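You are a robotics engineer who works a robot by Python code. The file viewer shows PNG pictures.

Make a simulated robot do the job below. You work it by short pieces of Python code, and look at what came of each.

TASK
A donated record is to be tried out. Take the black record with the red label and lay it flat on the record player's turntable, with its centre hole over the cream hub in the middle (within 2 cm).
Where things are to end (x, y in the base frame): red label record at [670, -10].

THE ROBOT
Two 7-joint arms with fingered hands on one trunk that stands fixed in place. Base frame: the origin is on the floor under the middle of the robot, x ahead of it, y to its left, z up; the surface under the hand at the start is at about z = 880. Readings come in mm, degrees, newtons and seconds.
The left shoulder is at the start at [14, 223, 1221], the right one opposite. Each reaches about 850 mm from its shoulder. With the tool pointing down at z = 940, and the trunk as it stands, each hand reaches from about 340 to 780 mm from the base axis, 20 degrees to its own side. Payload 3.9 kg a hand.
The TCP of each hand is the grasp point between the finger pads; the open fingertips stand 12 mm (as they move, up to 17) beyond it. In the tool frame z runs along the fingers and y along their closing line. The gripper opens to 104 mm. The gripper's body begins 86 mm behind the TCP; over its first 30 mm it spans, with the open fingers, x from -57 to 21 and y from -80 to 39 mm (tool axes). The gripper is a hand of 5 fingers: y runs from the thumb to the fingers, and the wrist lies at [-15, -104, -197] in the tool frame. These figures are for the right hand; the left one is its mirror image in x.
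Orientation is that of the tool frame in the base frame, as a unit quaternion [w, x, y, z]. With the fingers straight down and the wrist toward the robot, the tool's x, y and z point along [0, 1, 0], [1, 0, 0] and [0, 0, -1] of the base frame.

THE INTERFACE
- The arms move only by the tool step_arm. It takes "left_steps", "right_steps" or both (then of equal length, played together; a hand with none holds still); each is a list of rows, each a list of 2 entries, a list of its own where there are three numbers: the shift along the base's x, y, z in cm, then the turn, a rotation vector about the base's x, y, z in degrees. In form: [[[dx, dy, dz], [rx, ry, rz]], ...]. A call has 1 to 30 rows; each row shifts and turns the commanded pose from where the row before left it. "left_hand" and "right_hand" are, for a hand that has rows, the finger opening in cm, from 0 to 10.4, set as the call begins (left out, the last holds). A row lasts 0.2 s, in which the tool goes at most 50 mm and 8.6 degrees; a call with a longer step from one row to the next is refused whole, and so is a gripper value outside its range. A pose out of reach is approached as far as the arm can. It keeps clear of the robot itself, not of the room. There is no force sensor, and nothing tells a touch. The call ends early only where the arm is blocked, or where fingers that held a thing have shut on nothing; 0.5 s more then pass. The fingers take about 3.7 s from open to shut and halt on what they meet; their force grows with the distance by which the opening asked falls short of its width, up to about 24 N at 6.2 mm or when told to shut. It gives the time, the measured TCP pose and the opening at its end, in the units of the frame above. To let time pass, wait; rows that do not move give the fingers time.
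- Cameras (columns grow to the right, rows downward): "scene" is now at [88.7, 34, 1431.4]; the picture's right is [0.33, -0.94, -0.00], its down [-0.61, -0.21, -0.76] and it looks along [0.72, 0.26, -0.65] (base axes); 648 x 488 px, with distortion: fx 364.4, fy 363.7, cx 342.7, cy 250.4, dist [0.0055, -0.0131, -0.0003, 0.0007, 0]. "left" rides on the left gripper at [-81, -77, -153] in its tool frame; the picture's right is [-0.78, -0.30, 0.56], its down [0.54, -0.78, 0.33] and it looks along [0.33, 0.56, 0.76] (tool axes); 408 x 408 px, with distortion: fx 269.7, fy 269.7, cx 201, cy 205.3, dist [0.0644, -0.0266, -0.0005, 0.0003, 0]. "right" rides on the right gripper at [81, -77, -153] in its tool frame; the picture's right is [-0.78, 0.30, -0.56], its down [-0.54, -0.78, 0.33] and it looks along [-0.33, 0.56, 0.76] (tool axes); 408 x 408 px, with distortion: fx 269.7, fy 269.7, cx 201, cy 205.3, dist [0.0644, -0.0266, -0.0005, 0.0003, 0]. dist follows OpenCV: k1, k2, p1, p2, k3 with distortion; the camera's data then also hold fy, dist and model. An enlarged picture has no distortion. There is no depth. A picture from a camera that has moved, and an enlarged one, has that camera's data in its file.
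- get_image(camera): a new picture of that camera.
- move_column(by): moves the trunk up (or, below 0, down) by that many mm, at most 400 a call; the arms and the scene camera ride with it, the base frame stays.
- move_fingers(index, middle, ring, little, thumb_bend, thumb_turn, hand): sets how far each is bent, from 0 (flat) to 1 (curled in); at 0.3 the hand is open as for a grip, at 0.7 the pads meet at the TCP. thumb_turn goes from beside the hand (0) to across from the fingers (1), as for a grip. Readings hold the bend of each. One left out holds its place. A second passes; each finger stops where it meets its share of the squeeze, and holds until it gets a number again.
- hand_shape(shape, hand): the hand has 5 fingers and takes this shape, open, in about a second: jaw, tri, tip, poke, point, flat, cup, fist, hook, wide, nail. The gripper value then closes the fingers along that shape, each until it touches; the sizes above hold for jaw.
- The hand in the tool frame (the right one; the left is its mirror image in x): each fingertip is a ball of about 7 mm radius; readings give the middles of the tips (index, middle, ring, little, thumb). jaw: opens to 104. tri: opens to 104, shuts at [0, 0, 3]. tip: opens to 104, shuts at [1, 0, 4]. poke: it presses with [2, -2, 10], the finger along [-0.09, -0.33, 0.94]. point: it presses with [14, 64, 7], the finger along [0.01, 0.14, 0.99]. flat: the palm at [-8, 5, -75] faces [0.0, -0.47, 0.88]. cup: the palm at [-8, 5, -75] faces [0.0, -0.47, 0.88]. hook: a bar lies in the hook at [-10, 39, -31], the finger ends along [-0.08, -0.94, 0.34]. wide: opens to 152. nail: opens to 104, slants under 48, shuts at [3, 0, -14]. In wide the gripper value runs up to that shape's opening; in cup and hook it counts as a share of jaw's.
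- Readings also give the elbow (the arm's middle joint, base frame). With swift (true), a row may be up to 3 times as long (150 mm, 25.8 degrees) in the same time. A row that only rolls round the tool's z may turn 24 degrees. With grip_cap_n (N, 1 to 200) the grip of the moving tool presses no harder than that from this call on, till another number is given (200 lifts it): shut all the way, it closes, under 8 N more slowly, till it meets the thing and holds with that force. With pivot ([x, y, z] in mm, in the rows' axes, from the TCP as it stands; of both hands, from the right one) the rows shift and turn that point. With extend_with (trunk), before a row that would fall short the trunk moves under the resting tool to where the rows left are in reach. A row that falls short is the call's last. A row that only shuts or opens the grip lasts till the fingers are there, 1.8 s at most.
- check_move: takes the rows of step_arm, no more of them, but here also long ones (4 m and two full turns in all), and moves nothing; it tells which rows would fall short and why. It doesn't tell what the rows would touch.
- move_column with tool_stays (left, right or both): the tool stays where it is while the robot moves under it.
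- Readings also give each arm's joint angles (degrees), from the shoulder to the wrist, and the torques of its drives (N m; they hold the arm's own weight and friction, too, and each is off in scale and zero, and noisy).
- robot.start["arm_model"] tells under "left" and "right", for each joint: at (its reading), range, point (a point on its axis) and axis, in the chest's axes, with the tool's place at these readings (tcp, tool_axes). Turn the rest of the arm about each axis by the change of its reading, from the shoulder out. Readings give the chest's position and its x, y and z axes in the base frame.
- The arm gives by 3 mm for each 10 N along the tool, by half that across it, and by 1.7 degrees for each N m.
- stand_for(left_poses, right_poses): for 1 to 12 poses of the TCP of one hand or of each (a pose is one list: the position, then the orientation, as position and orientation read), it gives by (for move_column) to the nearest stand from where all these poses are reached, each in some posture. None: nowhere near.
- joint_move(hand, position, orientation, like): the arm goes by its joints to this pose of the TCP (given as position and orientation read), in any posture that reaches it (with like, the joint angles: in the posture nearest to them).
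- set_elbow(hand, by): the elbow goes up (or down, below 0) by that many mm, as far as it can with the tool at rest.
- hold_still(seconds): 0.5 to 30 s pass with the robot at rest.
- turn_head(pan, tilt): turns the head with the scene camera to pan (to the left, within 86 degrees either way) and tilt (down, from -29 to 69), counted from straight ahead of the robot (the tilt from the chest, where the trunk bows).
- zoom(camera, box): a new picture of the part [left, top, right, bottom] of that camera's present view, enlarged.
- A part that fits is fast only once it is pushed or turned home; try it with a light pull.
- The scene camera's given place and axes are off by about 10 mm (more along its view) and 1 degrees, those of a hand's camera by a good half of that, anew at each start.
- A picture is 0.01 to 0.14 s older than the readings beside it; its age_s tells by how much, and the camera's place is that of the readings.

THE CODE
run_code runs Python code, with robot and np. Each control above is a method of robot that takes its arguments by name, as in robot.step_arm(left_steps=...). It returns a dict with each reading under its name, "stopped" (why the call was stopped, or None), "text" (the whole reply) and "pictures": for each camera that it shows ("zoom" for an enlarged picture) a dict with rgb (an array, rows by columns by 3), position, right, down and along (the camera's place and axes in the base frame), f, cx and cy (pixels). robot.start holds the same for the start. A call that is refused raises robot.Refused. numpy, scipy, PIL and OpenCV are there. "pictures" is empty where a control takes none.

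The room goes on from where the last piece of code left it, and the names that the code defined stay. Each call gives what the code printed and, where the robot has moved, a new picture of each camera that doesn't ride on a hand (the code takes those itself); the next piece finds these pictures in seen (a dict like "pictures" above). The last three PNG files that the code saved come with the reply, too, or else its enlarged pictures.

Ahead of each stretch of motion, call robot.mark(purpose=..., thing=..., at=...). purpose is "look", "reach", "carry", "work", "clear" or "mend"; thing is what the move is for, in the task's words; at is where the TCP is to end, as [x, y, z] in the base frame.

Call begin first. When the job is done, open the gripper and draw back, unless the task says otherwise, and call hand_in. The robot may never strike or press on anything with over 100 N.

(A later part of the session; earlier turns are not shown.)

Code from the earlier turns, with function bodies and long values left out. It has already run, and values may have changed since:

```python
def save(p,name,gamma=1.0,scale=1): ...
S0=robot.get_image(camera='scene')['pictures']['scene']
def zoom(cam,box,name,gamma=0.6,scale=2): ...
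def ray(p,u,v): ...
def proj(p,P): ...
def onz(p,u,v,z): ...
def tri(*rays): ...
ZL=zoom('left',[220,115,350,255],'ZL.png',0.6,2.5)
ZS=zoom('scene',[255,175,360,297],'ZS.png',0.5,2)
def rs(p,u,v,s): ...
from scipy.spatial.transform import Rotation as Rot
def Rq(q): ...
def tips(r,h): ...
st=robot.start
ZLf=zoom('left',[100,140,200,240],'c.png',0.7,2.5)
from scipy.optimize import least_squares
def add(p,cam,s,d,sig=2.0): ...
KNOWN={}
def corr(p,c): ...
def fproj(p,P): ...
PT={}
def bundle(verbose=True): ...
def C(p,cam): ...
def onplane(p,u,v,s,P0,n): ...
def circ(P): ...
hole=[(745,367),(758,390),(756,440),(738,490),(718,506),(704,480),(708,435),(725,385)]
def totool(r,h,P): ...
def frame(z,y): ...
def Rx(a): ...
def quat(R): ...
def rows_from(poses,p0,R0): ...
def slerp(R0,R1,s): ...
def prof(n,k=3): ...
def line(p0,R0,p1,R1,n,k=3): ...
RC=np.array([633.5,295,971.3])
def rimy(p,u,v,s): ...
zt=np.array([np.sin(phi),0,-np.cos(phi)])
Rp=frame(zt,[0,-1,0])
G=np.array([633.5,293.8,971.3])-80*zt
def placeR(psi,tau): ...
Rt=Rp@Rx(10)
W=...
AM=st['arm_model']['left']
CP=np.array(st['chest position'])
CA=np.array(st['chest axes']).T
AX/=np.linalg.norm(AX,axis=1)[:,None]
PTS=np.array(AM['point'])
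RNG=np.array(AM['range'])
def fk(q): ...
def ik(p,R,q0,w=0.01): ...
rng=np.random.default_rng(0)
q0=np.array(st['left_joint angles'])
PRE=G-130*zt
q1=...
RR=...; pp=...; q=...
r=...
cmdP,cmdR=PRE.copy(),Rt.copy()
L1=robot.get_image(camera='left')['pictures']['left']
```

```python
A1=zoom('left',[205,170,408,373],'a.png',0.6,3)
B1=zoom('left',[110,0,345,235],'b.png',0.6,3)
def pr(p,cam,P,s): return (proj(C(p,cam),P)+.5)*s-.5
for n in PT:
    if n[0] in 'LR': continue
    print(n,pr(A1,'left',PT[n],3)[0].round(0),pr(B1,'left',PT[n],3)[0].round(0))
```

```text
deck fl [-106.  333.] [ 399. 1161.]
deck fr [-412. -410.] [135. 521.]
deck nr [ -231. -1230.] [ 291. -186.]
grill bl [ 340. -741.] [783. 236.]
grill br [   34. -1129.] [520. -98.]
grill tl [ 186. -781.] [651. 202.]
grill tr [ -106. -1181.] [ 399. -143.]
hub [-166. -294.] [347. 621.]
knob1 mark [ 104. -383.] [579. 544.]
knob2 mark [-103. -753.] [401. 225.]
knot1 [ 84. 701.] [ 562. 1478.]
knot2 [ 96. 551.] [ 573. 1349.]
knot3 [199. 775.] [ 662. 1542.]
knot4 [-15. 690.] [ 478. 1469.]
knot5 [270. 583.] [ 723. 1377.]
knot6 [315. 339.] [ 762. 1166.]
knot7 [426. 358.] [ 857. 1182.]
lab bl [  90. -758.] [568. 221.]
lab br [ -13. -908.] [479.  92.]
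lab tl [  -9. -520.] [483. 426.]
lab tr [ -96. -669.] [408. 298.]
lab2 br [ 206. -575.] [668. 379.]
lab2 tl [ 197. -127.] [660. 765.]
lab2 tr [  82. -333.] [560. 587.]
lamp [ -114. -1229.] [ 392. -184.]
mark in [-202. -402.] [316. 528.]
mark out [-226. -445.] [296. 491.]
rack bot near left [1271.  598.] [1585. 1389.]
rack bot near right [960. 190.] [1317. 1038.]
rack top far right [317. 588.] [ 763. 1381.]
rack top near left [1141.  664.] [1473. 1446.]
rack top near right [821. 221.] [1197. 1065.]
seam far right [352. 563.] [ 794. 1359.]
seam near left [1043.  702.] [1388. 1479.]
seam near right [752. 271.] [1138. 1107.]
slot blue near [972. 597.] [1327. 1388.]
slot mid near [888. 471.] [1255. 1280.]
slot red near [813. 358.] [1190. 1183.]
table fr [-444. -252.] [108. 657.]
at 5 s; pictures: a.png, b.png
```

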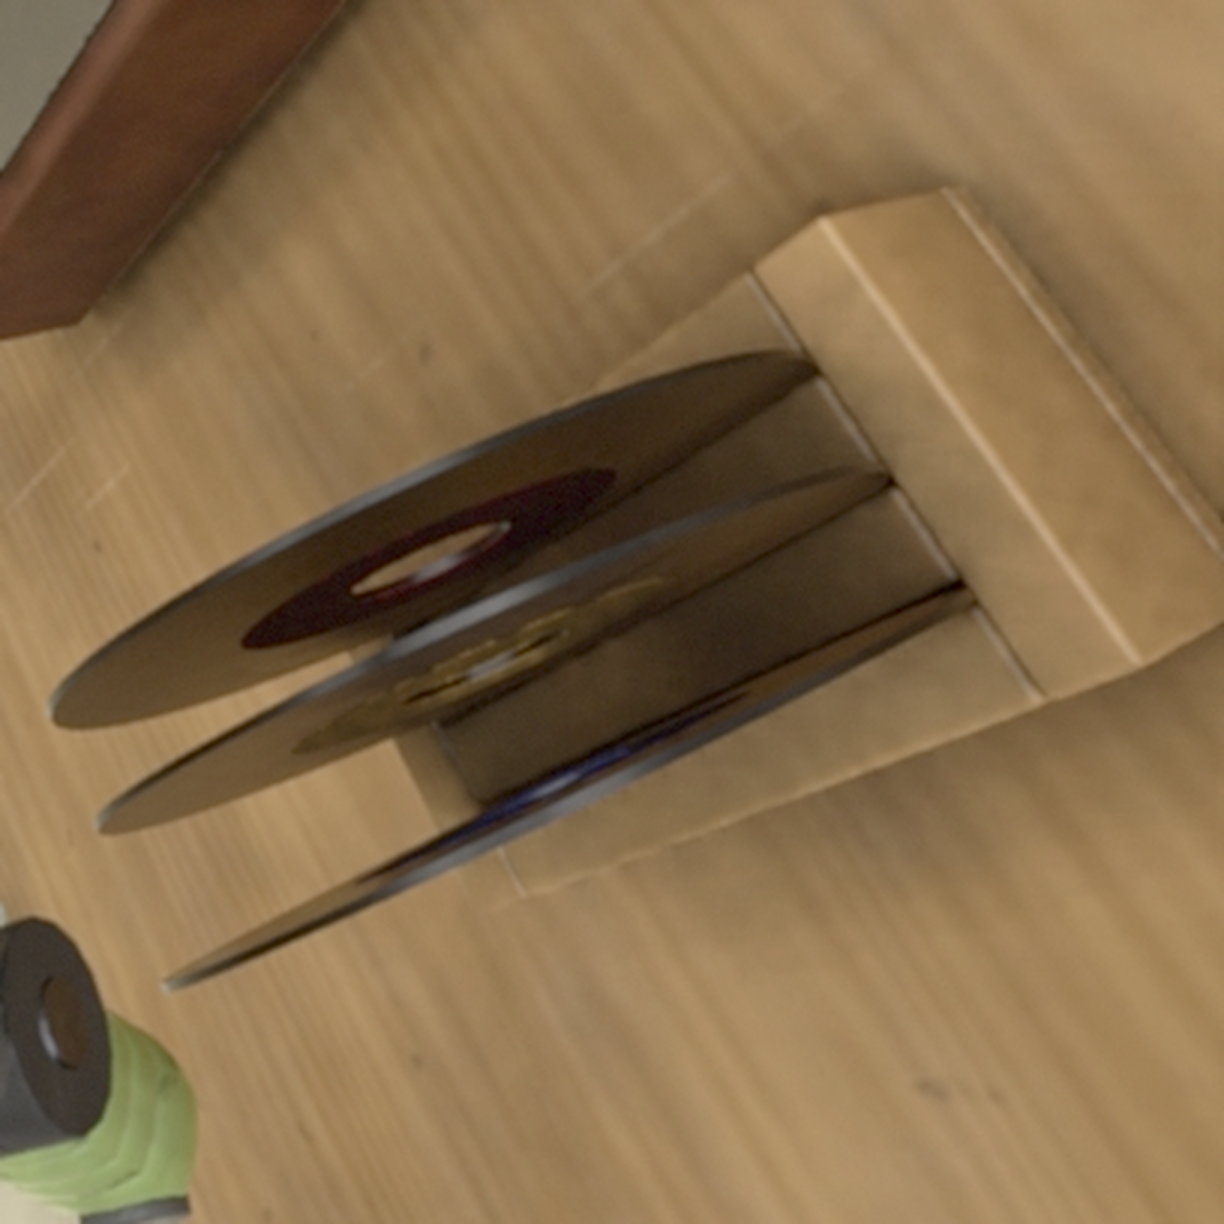

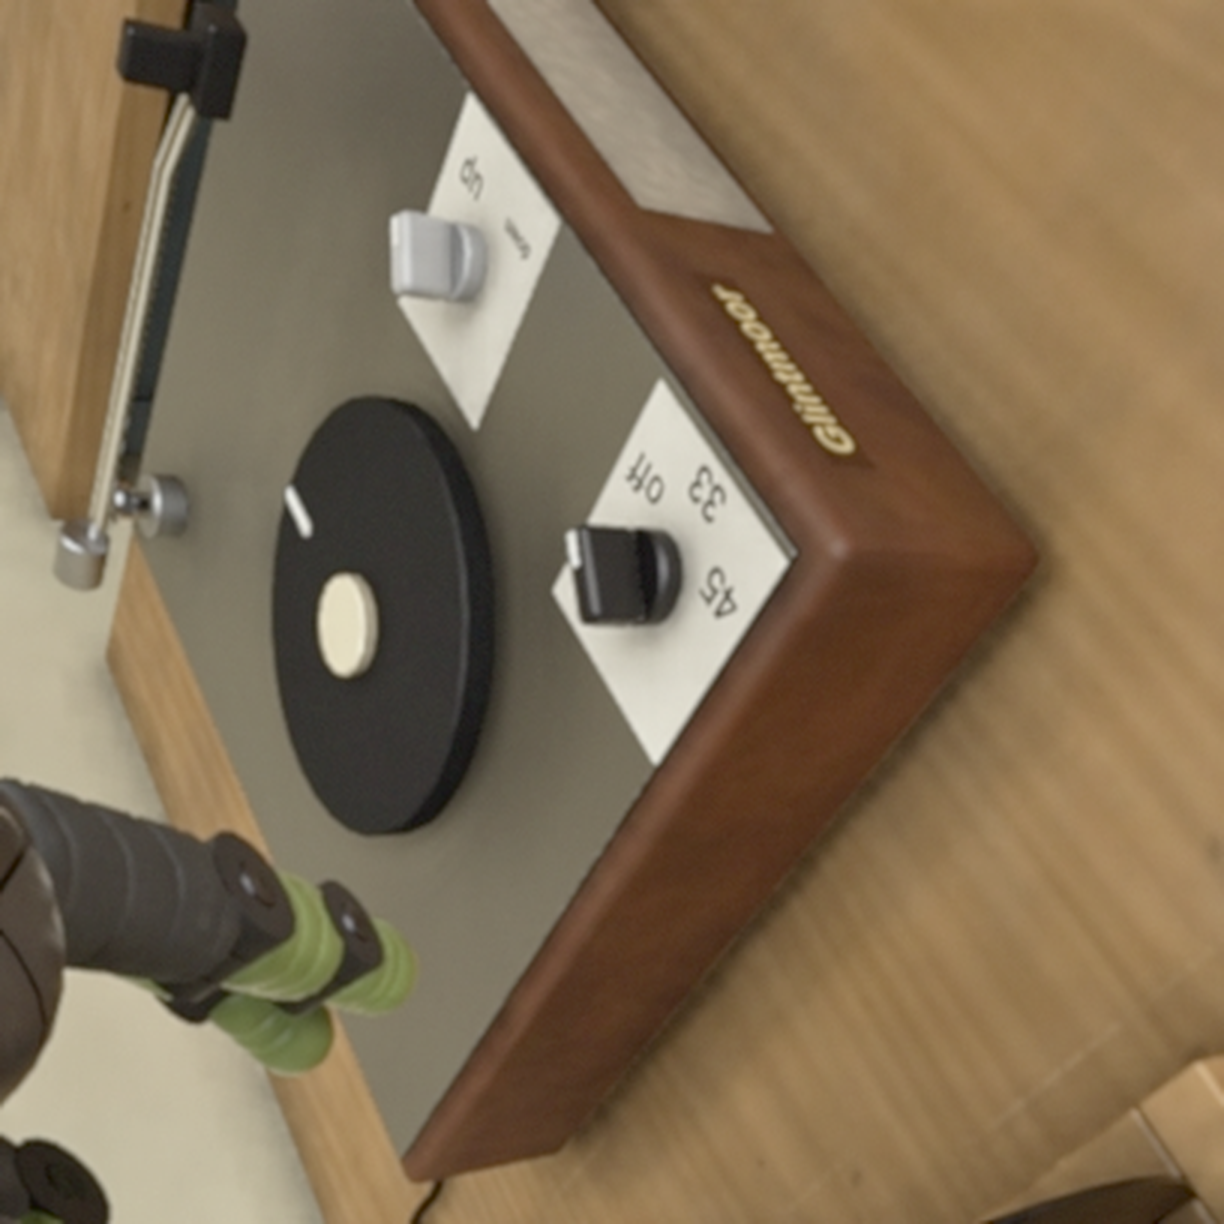

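```python
add(A1,'left',3,{'knot2':(99,546),'knot6':(313,335),'knot7':(424,351),'rack top near left':(1140,666),'rack top near right':(822,218),'seam near left':(1042,700),'seam near right':(752,270),'rack bot near right':(959,187)},3)
add(B1,'left',3,{'deck fl':(400,1160),'grill bl':(775,234),'grill tl':(642,207),'hub':(343,624),'knob1 mark':(573,548),'lab bl':(561,219),'lab br':(470,91),'lab tl':(476,429),'lab2 br':(661,378),'lab2 tl':(656,765),'lab2 tr':(551,592),'mark in':(309,534),'mark out':(289,488),'table fr':(106,657)},2.5)
bundle(False)
for n in('hub','mark in','lab tl','slot red near','slot mid near','knot1'):print(n,PT[n])
def go(poses,**kw):
    global cmdP,cmdR
    r=robot.step_arm(left_steps=rows_from(poses,cmdP,cmdR),**kw)
    cmdP,cmdR=np.array(poses[-1][0]),poses[-1][1]
    print('stopped',r['stopped'],'pos',r['left_position'],'err',np.array(r['left_position'])-cmdP,Rot.from_matrix(Rq(r['left_orientation'])@cmdR.T).as_rotvec(degrees=True),'open',r['left_opening'])
    print(r['left_fingertips'],r['left_bend'],r['left_joint angles'],r['left_joint torques'])
    return r
r2=go(line(cmdP,cmdR,G-42*zt,Rt,14),left_hand=1.4)
A2=zoom('left',[130,130,408,408],'a.png',0.6,3)
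S2=zoom('scene',[250,140,370,270],'b.png',0.6,2)
```

```text
scene [-2.39 -2.04 -9.13 -0.6  -0.56  0.38] [1.54 0.88 0.71 0.08 0.14 0.08]
left [ 6.6   1.11  4.62  0.09  0.09 -0.34] [0.59 0.65 0.75 0.1  0.08 0.09]
right [-3.84 -9.35  5.   -0.42  0.18  0.22] [0.77 0.72 0.94 0.12 0.13 0.1 ]
rms 0.4791823424480441
hub [669.45  -9.07 987.56]
mark in [670.22 -59.91 981.54]
lab tl [587.34  -6.44 967.98]
slot red near [556.45 295.95 927.57]
slot mid near [556.83 320.36 927.41]
knot1 [951.94 244.96 879.65]
stopped None pos [562.9, 293.9, 1070.2] err [-0.62  0.1  -1.04] [-0.02  0.2  -0.01] open 13.3
[[-9.1, 14.6, 3.4], [9.6, 13.8, 3.8], [24.7, -7.2, -55.8], [36.5, -9.2, -62.2], [-0.3, -14.3, 3.3]] [0.65, 0.65, 0.95, 0.96, 0.65, 1.0] [60.0, 52.1, -37.9, 93.4, 80.5, -74.6, -69.3] [11.31, 5.8, 7.78, 2.31, 0.1, 0.93, -0.05]
at 8 s; pictures: scene, a.png, b.png
```

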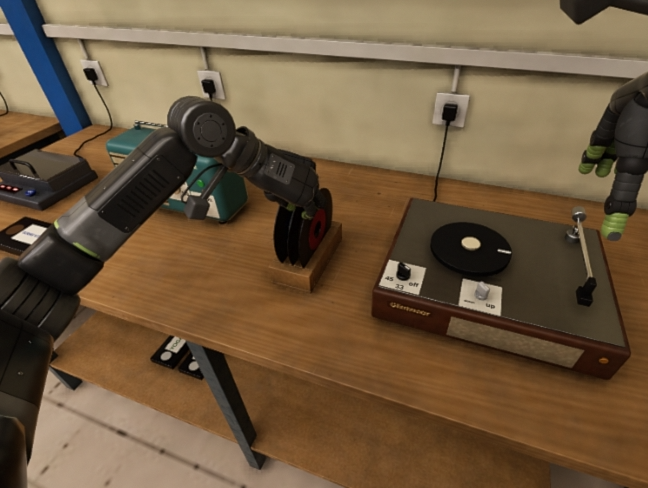

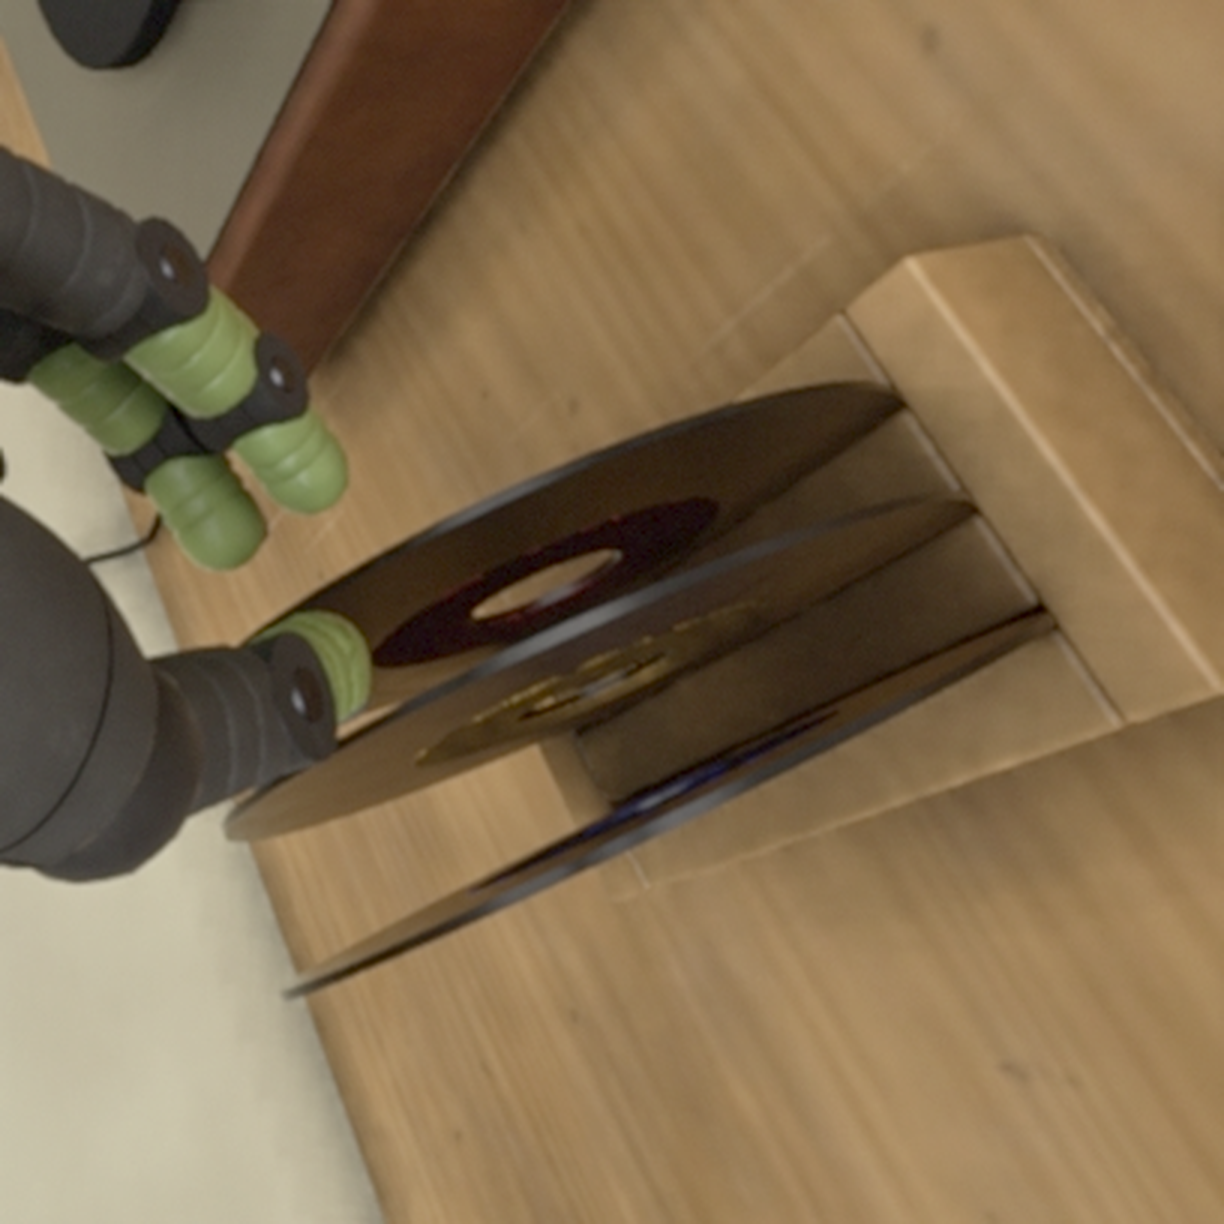

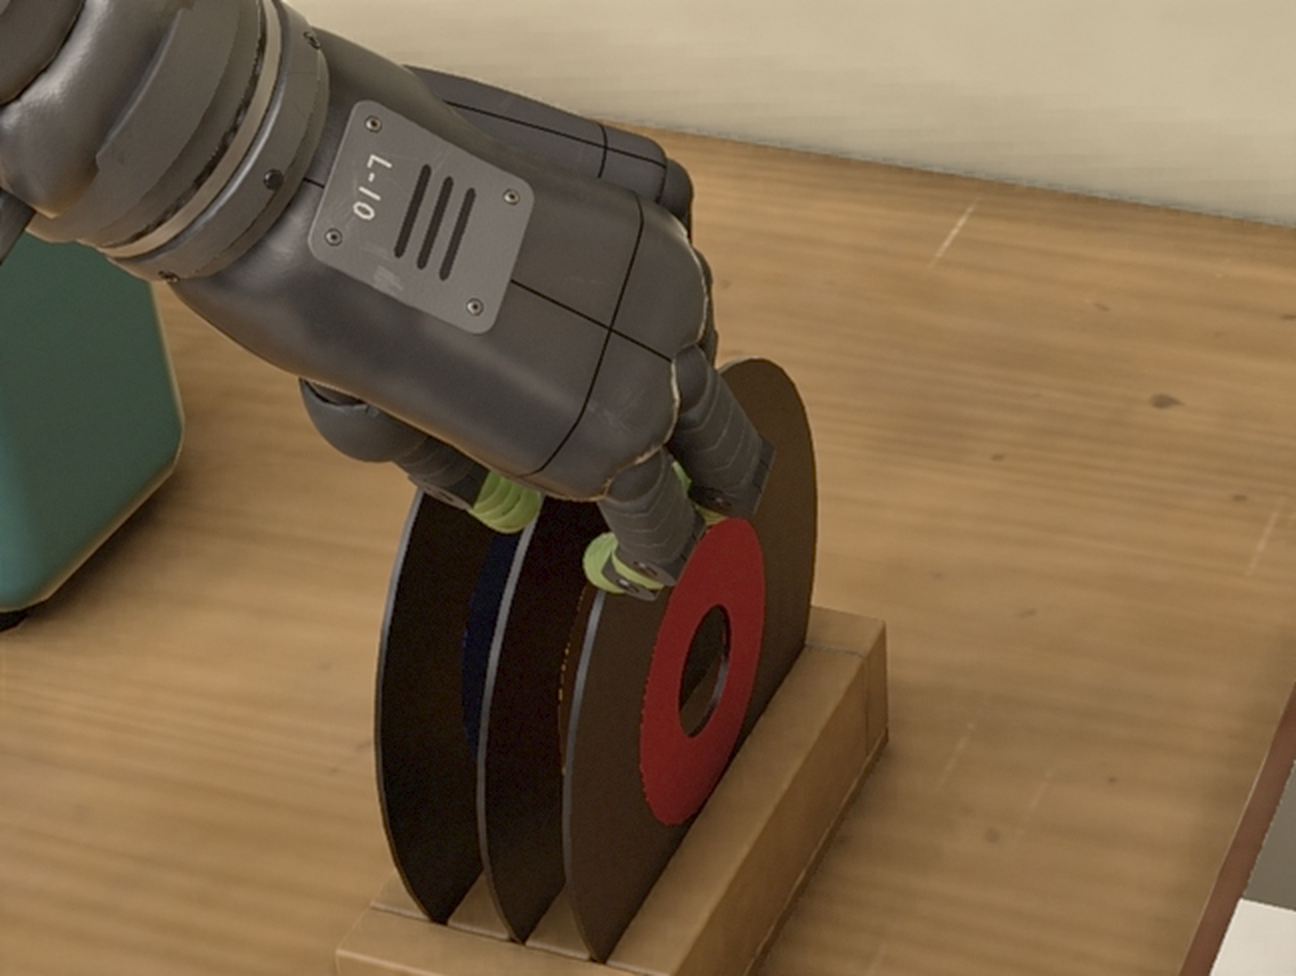

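```python
add(A2,'left',3,{'knot6':(485,394),'knot7':(574,407),'rack top near right':(909,259),'seam near right':(843,311),'seam near left':(1123,725),'rack top near left':(1222,694)},3)
add(A2,'left',3,{'Lb0':(305,471),'Lb1':(224,529),'Lb4':(313,668)},5)
add(S2,'scene',2,{'Lb0':(607,562),'Lb4':(515,504)},5)
add(S2,'scene',2,{'knot1':(1164,401),'knot3':(997,457),'knot6':(1112,779),'knot7':(992,834),'knot2':(1240,498),'rack top far right':(884,621)},2.5)
for i in(0,1,4): KNOWN['Lb%d'%i]=(tips(r2,'left')[i],0.8)
bundle(False)
for n in('hub','mark in','lab tl','slot red near','slot mid near','knot1','Lb0','Lb4'):print(n,PT[n])
print(tips(r2,'left'))
Rm=Rq(r2['left_orientation']);Pm=np.array(r2['left_position'])
cA=C(A2,'left')
for nm,uv,x in[('thumb IP',(305,700),-10.4),('DIP',(282,376),-16.5),('PIP',(172,267),-17.5),('thumb MCP',(88,768),0)]:
    print(nm,totool(r2,'left',onplane(cA,*uv,3,Pm+Rm[:,0]*x,Rm[:,0])))
for nm,uv,uv2 in[('thumb IP',(305,700),(441,494)),('DIP',(282,376),(627,585)),('PIP',(172,267),(645,568))]:
    P,e=tri(rs(cA,*uv,3),rs(C(S2,'scene'),*uv2,2));print(nm,totool(r2,'left',P),e)
# record rims as 3-D circles
def fitrec(obs,c0,n0,Rfix=None):
    n0=np.array(n0,float);n0/=np.linalg.norm(n0);e1=np.cross(n0,[0.3,0.5,0.8]);e1/=np.linalg.norm(e1);e2=np.cross(n0,e1)
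    th=np.linspace(0,2*np.pi,1441)
    def un(x):
        n=n0+x[3]*e1+x[4]*e2;n/=np.linalg.norm(n);return x[:3],n,x[5]
    def f(x):
        c,n,R=un(x);a=np.cross(n,e1);a/=np.linalg.norm(a);b=np.cross(n,a);out=[]
        for p,s,pts,kind,off in obs:
            rr={'rim':R,'hole':19.0,'label':45.0}[kind]
            Q=c+off*n+rr*(np.outer(np.cos(th),a)+np.outer(np.sin(th),b))
            uv=(proj(p,Q)+.5)*s-.5;mm=np.linalg.norm(c-p['position'])/p['f']/s
            for pt in pts:
                i=np.argmin(((uv[:-1]-pt)**2).sum(1));t=uv[i+1]-uv[i];t/=np.linalg.norm(t);d=np.array(pt)-uv[i]
                out.append((t[0]*d[1]-t[1]*d[0])*mm)
        out.append((R-87.3)*(10 if Rfix else 0.01))
        return np.array(out)
    s=least_squares(f,np.r_[c0,0,0,87.3],x_scale=[1,1,1,.01,.01,1],diff_step=None)
    c,n,R=un(s.x);print('centre',c,'normal',np.round(n*100,1),'R',round(R,1),'rms',np.sqrt(np.mean(s.fun**2)).round(2));return c,n
cS=C(ZS,'scene');cL=C(ZL,'left');cS2=C(S2,'scene');cA1=C(A1,'left')
red=fitrec([(cS,2,[(600,700),(587,620),(593,520),(610,420),(637,315),(672,220),(712,155),(755,115)],'rim',0),(cS,2,[(820,125),(843,190),(851,270),(846,360)],'rim',-1.5),(cS,2,hole,'hole',-1.5),
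 (cL,2.5,[(420,218),(520,365),(610,505)],'rim',0),(cA1,3,[(130,627),(270,548),(400,487),(520,432),(680,372)],'rim',0),(cA,3,[(380,558),(480,508),(580,464),(700,418)],'rim',0)],RC,[0,1,0])
mid=fitrec([(cS,2,[(505,680),(493,600),(498,500),(513,400),(541,298),(580,200),(625,130)],'rim',0),
 (cL,2.5,[(320,285),(400,415),(480,540),(570,675)],'rim',0),(cA1,3,[(250,720),(400,646),(500,601),(650,538)],'rim',0),(cA,3,[(430,697),(520,652),(620,607),(750,553)],'rim',0)],RC+[0,24,0],[0,1,0],True)
for c,n in(red,mid):
    u=-zt-n*(-zt@n);u/=np.linalg.norm(u);print('rim at grasp',c+87.5*u)
```

```text
scene [-0.56 -2.31 -8.6  -0.63 -0.7   0.38] [1.46 0.82 0.71 0.08 0.13 0.08]
left [ 6.99 -1.15  4.44 -0.16  0.05 -0.29] [0.49 0.62 0.71 0.09 0.07 0.09]
right [-3.38 -9.01  5.9  -0.35  0.06  0.16] [0.76 0.7  0.91 0.12 0.12 0.09]
rms 0.6115364958346748
big left L0 [-0.28  2.13]
big left L2 [-0.29  2.08]
big left rack top near left [ 0.72 -2.7 ]
big left Lb4 [ 0.72 -2.39]
hub [669.13  -8.71 987.59]
mark in [670.04 -59.46 981.46]
lab tl [587.2   -6.24 967.97]
slot red near [556.49 295.92 927.49]
slot mid near [556.85 320.34 927.32]
knot1 [950.68 245.78 879.75]
Lb0 [ 559.33  281.69 1061.05]
Lb4 [ 563.85  309.25 1070.02]
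[[ 558.78  280.11 1060.18]
 [ 574.28  280.97 1070.64]
 [ 551.11  291.32 1130.45]
 [ 557.    292.19 1142.64]
 [ 563.09  308.56 1069.39]]
thumb IP [-10.4  -29.54 -22.36]
DIP [-16.5   18.57 -12.19]
PIP [-17.5   27.58 -34.93]
thumb MCP [ -0.   -35.16 -50.1 ]
thumb IP [ -6.7  -26.59 -14.87] [0.6415522866549429, 0.6415522866548166]
DIP [-15.4   20.77  -9.08] [0.40663691924764234, 0.4066369192475708]
PIP [-17.16  29.   -33.37] [0.5265320063574888, 0.5265320063574004]
centre [630.46 294.23 974.57] normal [  0.3 100.    1.9] R 85.4 rms 0.52
centre [631.48 319.57 974.02] normal [-0.2 99.9  3.8] R 87.3 rms 0.55
rim at grasp [ 580.26  293.03 1046.23]
rim at grasp [ 581.27  316.72 1045.62]
at 8 s; pictures: none, as the robot has not moved
```

```python
Rg=Rp@Rx(15)
TH=np.array([-0.3,-14.3,3.3])
T0=cmdP+cmdR@TH
T1=np.array([581.7,303.7,1044.1])+7.0*zt+[0.5,0,0.9]
poses=[]
R0_=cmdR.copy()
for s in prof(8,2):
    s2=min(1,s/0.55);T=T0+(T1-T0)*s;T[1]=T0[1]+(T1[1]-T0[1])*s2
    R=slerp(R0_,Rg,s2);poses.append((T-R@TH,R))
r3=go(poses)
print(tips(r3,'left'))
A3=zoom('left',[140,190,310,360],'a.png',0.5,3)
S3=zoom('scene',[275,180,345,235],'b.png',0.5,2)
```

```text
stopped None pos [585.2, 289.2, 1038.5] err [-1.56  0.17 -0.52] [-0.08  0.32 -0.38] open 13.3
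[[-9.1, 14.6, 3.4], [9.6, 13.8, 3.8], [24.7, -7.2, -55.8], [36.5, -9.2, -62.2], [-0.3, -14.3, 3.3]] [0.65, 0.65, 0.95, 0.96, 0.65, 1.0] [60.0, 48.3, -41.6, 90.3, 73.0, -72.7, -68.0] [12.05, 5.66, 7.85, 3.0, -0.02, 0.94, -0.03]
[[ 581.65  275.99 1027.53]
 [ 597.13  276.77 1038.02]
 [ 573.73  281.87 1098.42]
 [ 579.63  282.13 1110.64]
 [ 584.76  303.87 1038.73]]
at 10 s; pictures: scene, a.png, b.png
```

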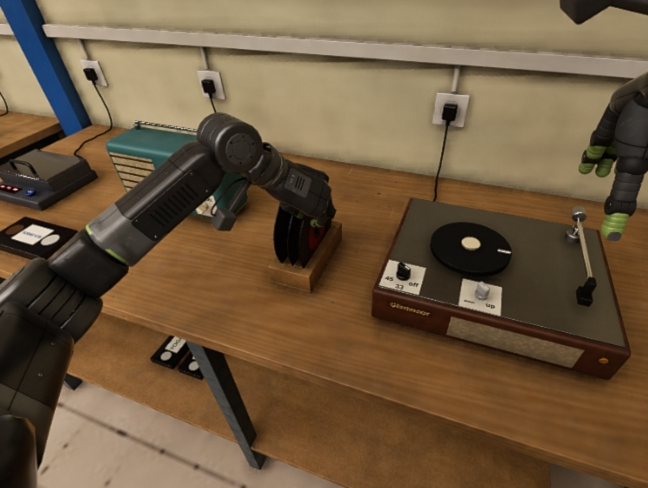

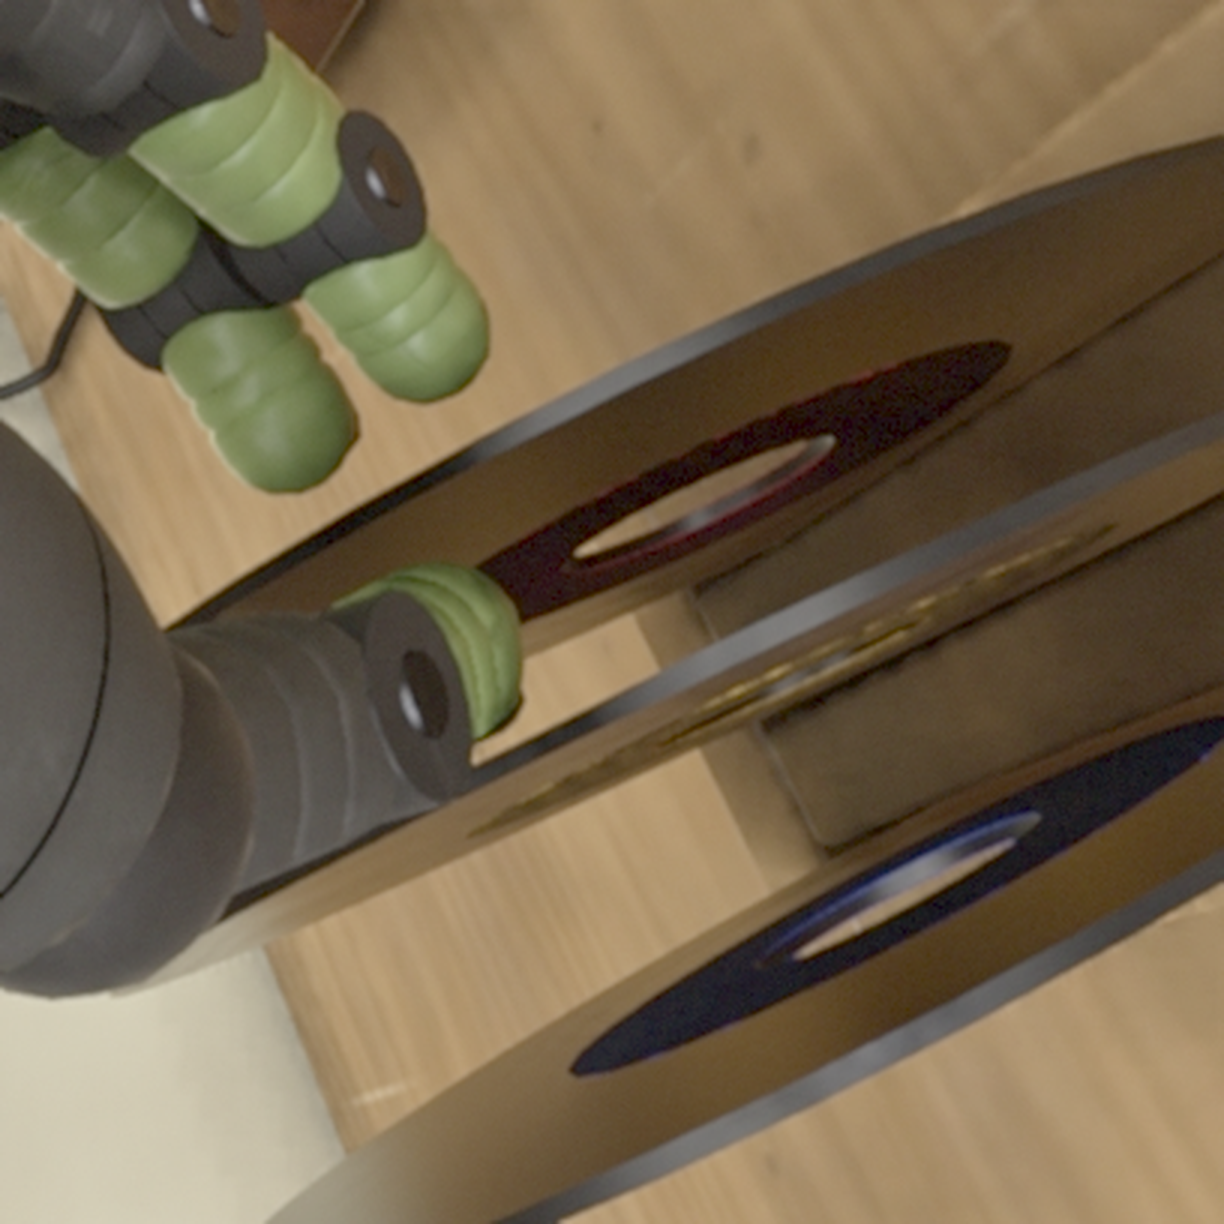

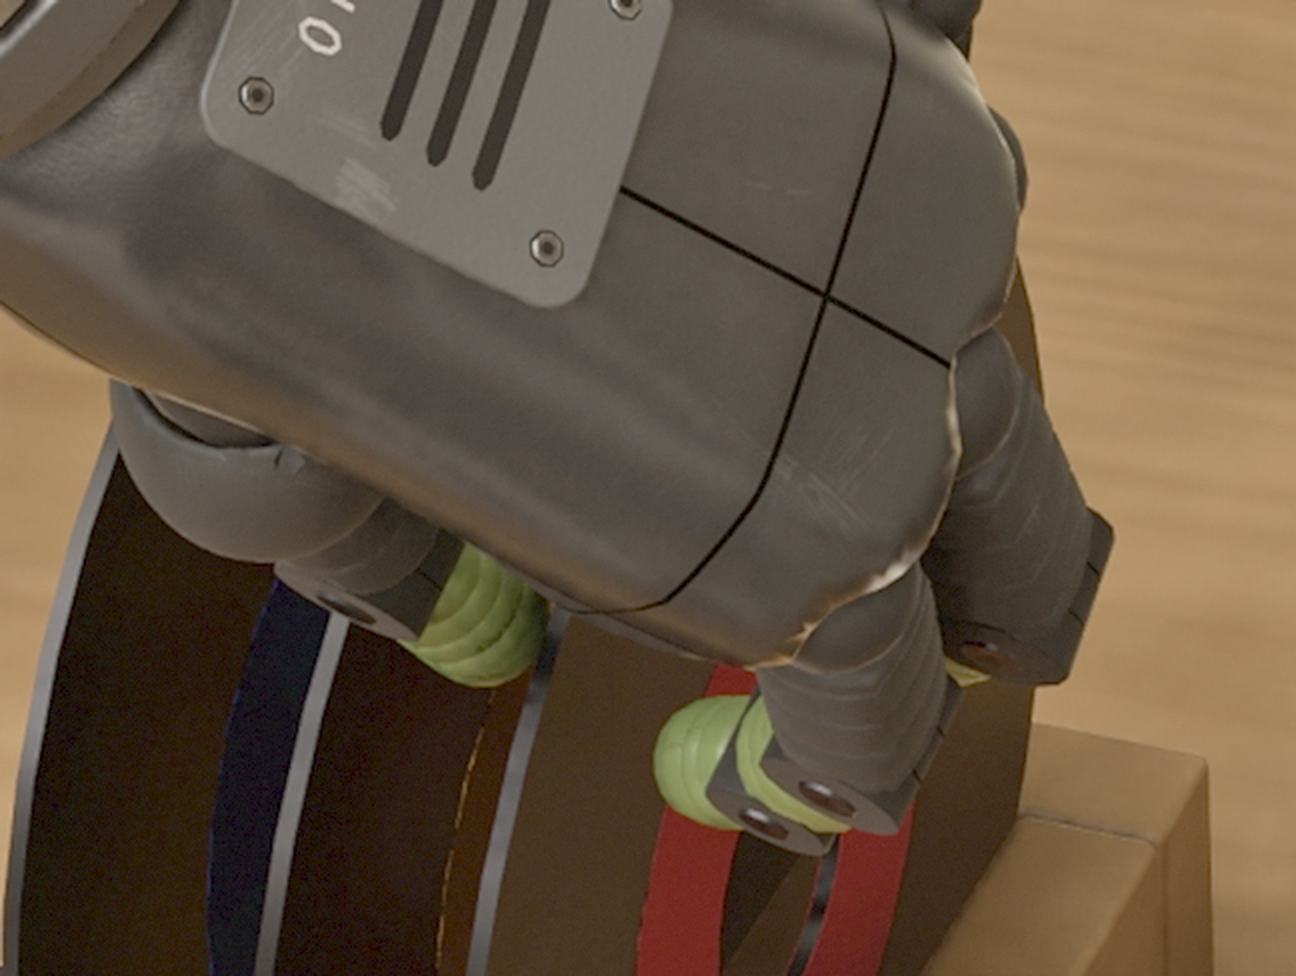

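```python
cA3=C(A3,'left');cS3=C(S3,'scene')
th_,e=tri(rs(cA3,438,648,3),rs(cS3,478,615,2));print('thumb',th_,e)
ix_,e=tri(rs(cA3,420,332,3),rs(cS3,716,762,2));print('index',ix_,e)
red3=fitrec([(cS3,2,[(555,630),(535,700),(512,790),(495,865),(478,960)],'rim',0),(cA3,3,[(220,605),(330,535),(450,468),(560,412),(700,340),(900,248),(1100,177)],'rim',0),(cS,2,[(820,125),(843,190),(851,270),(846,360)],'rim',-1.5),(cS,2,hole,'hole',-1.5)],RC,[0,1,0])
c,n=red3
for P in(th_,ix_,*tips(r3,'left')[[0,1,4]]):
    d=P-c;print('off plane',round(d@n,1),'radial',np.linalg.norm(d-n*(d@n)).round(1))
```

```text
thumb [ 584.64  304.79 1039.97] [0.2616968154813171, 0.2616968154814195]
index [ 582.36  277.05 1028.77] [0.32685012946132225, 0.32685012946104564]
centre [629.93 294.34 974.54] normal [ -0.2 100.    2.1] R 86.5 rms 0.21
off plane 11.9 radial 79.4
off plane -16.0 radial 72.4
off plane -17.1 radial 72.0
off plane -16.1 radial 71.8
off plane 11.0 radial 78.3
at 10 s; pictures: none, as the robot has not moved
```

```python
p=cmdP.copy();d=np.array([0,4,0])+0.7*zt
r4=go([(p+d*s,cmdR) for s in (0.6,1,1,1,1)],left_hand=0)
print(tips(r4,'left'))
A4=zoom('left',[140,140,408,408],'a.png',0.5,3)
S4=zoom('scene',[255,175,360,297],'b.png',0.5,2)
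```

```text
stopped None pos [587.5, 292.8, 1038.9] err [ 0.34 -0.23  0.46] [-0.28  0.17 -0.46] open 0.0
[[-7.7, 4.8, 2.6], [10.2, 4.5, 4.3], [25.4, -7.2, -60.8], [35.9, -8.8, -67.3], [-0.4, -6.1, 2.4]] [0.71, 0.71, 0.99, 1.0, 0.7, 1.0] [59.8, 48.5, -41.4, 89.7, 73.4, -72.5, -68.9] [12.36, 6.5, 8.23, 2.29, 0.0, 0.87, -0.06]
[[ 583.29  288.83 1031.44]
 [ 598.88  289.48 1040.38]
 [ 573.67  284.44 1103.19]
 [ 578.47  284.32 1114.68]
 [ 587.65  299.31 1038.03]]
at 11 s; pictures: scene, a.png, b.png
```

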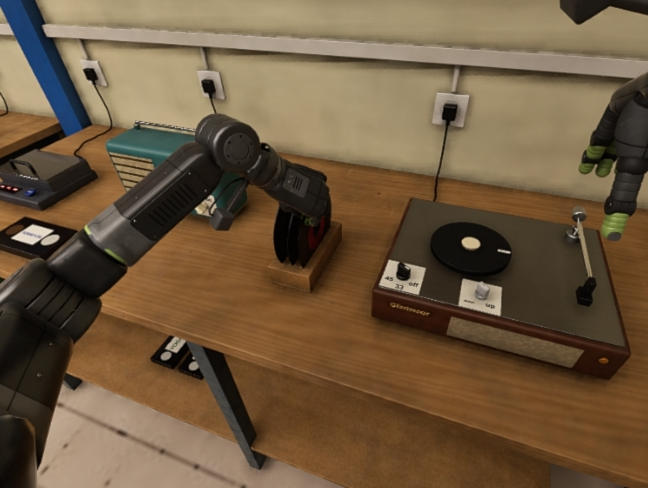

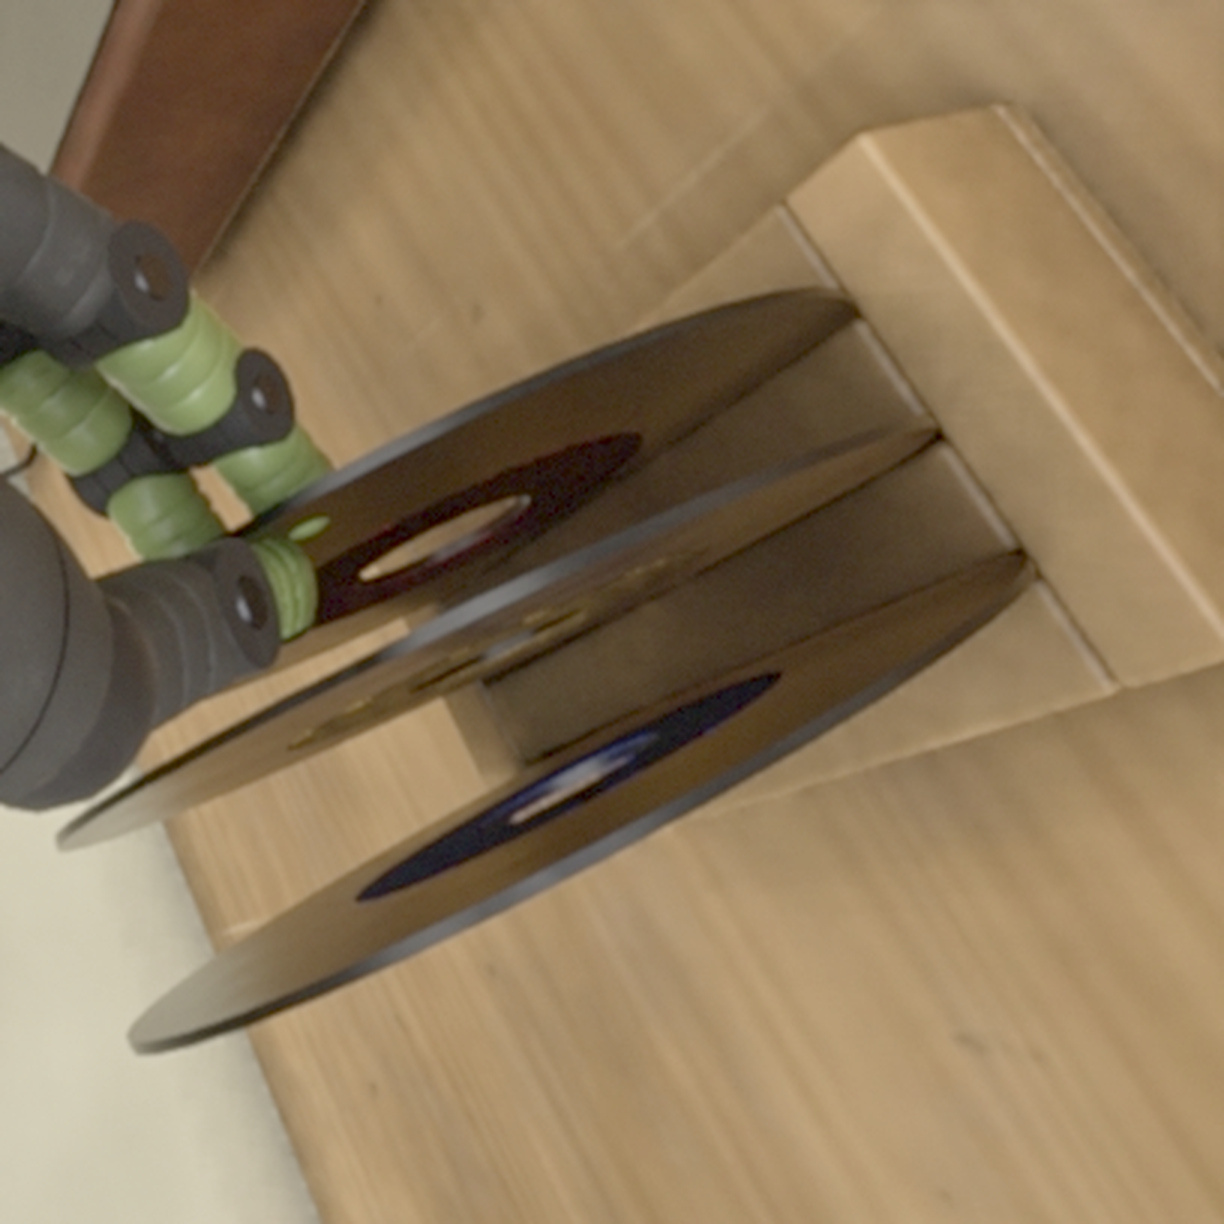

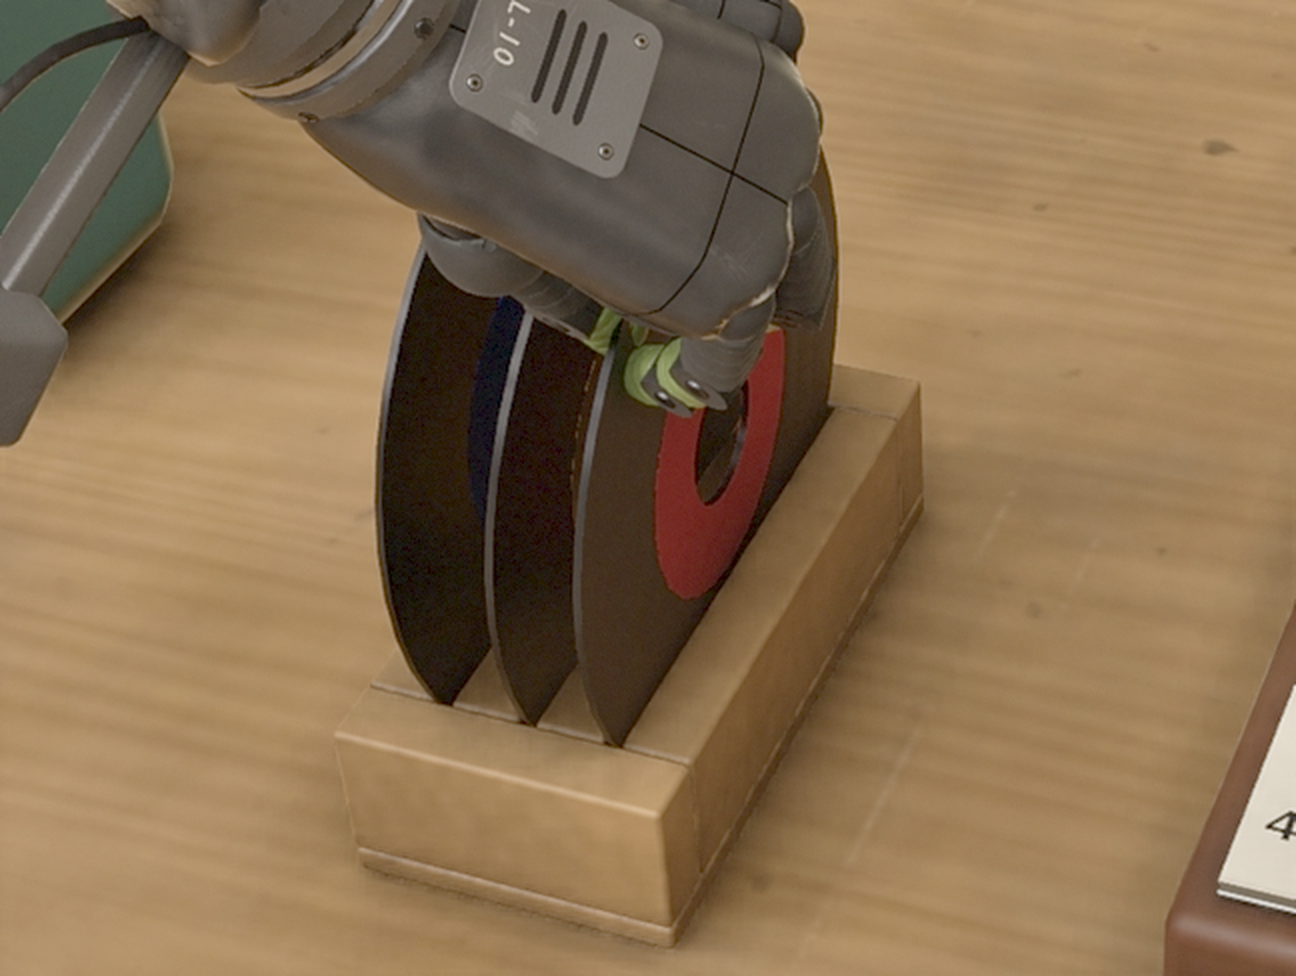

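```python
robot.mark(purpose='carry',thing='black record with the red label',at=[593,16,990])
p=cmdP.copy();R0_=cmdR.copy();PV=np.array([0,-0.7,3.0]);c0=p+R0_@PV
poses=[]
for s in prof(9,2):
    h=65*s;u=np.clip((h-4)/40,0,1);R=slerp(R0_,Rp,u)
    poses.append((c0+[0,1.0*u,h]-R@PV,R))
r5=go(poses)
A5=zoom('left',[140,140,408,408],'a.png',0.5,3)
S5=zoom('scene',[245,135,375,297],'b.png',0.5,2)
```

```text
stopped None pos [587.2, 294.9, 1103.3] err [ 0.21  0.11 -0.38] [-0.25  0.09  0.04] open 0.0
[[-7.8, 6.9, 2.7], [11.2, 5.5, 3.2], [25.2, -5.2, -65.1], [37.5, -5.8, -71.4], [0.5, -4.5, 1.5]] [0.7, 0.7, 1.0, 1.0, 0.71, 1.0] [64.0, 47.9, -34.0, 80.9, 90.4, -78.1, -80.3] [12.87, 5.18, 7.37, 2.7, 0.64, 0.84, -0.03]
at 13 s; pictures: scene, a.png, b.png
```

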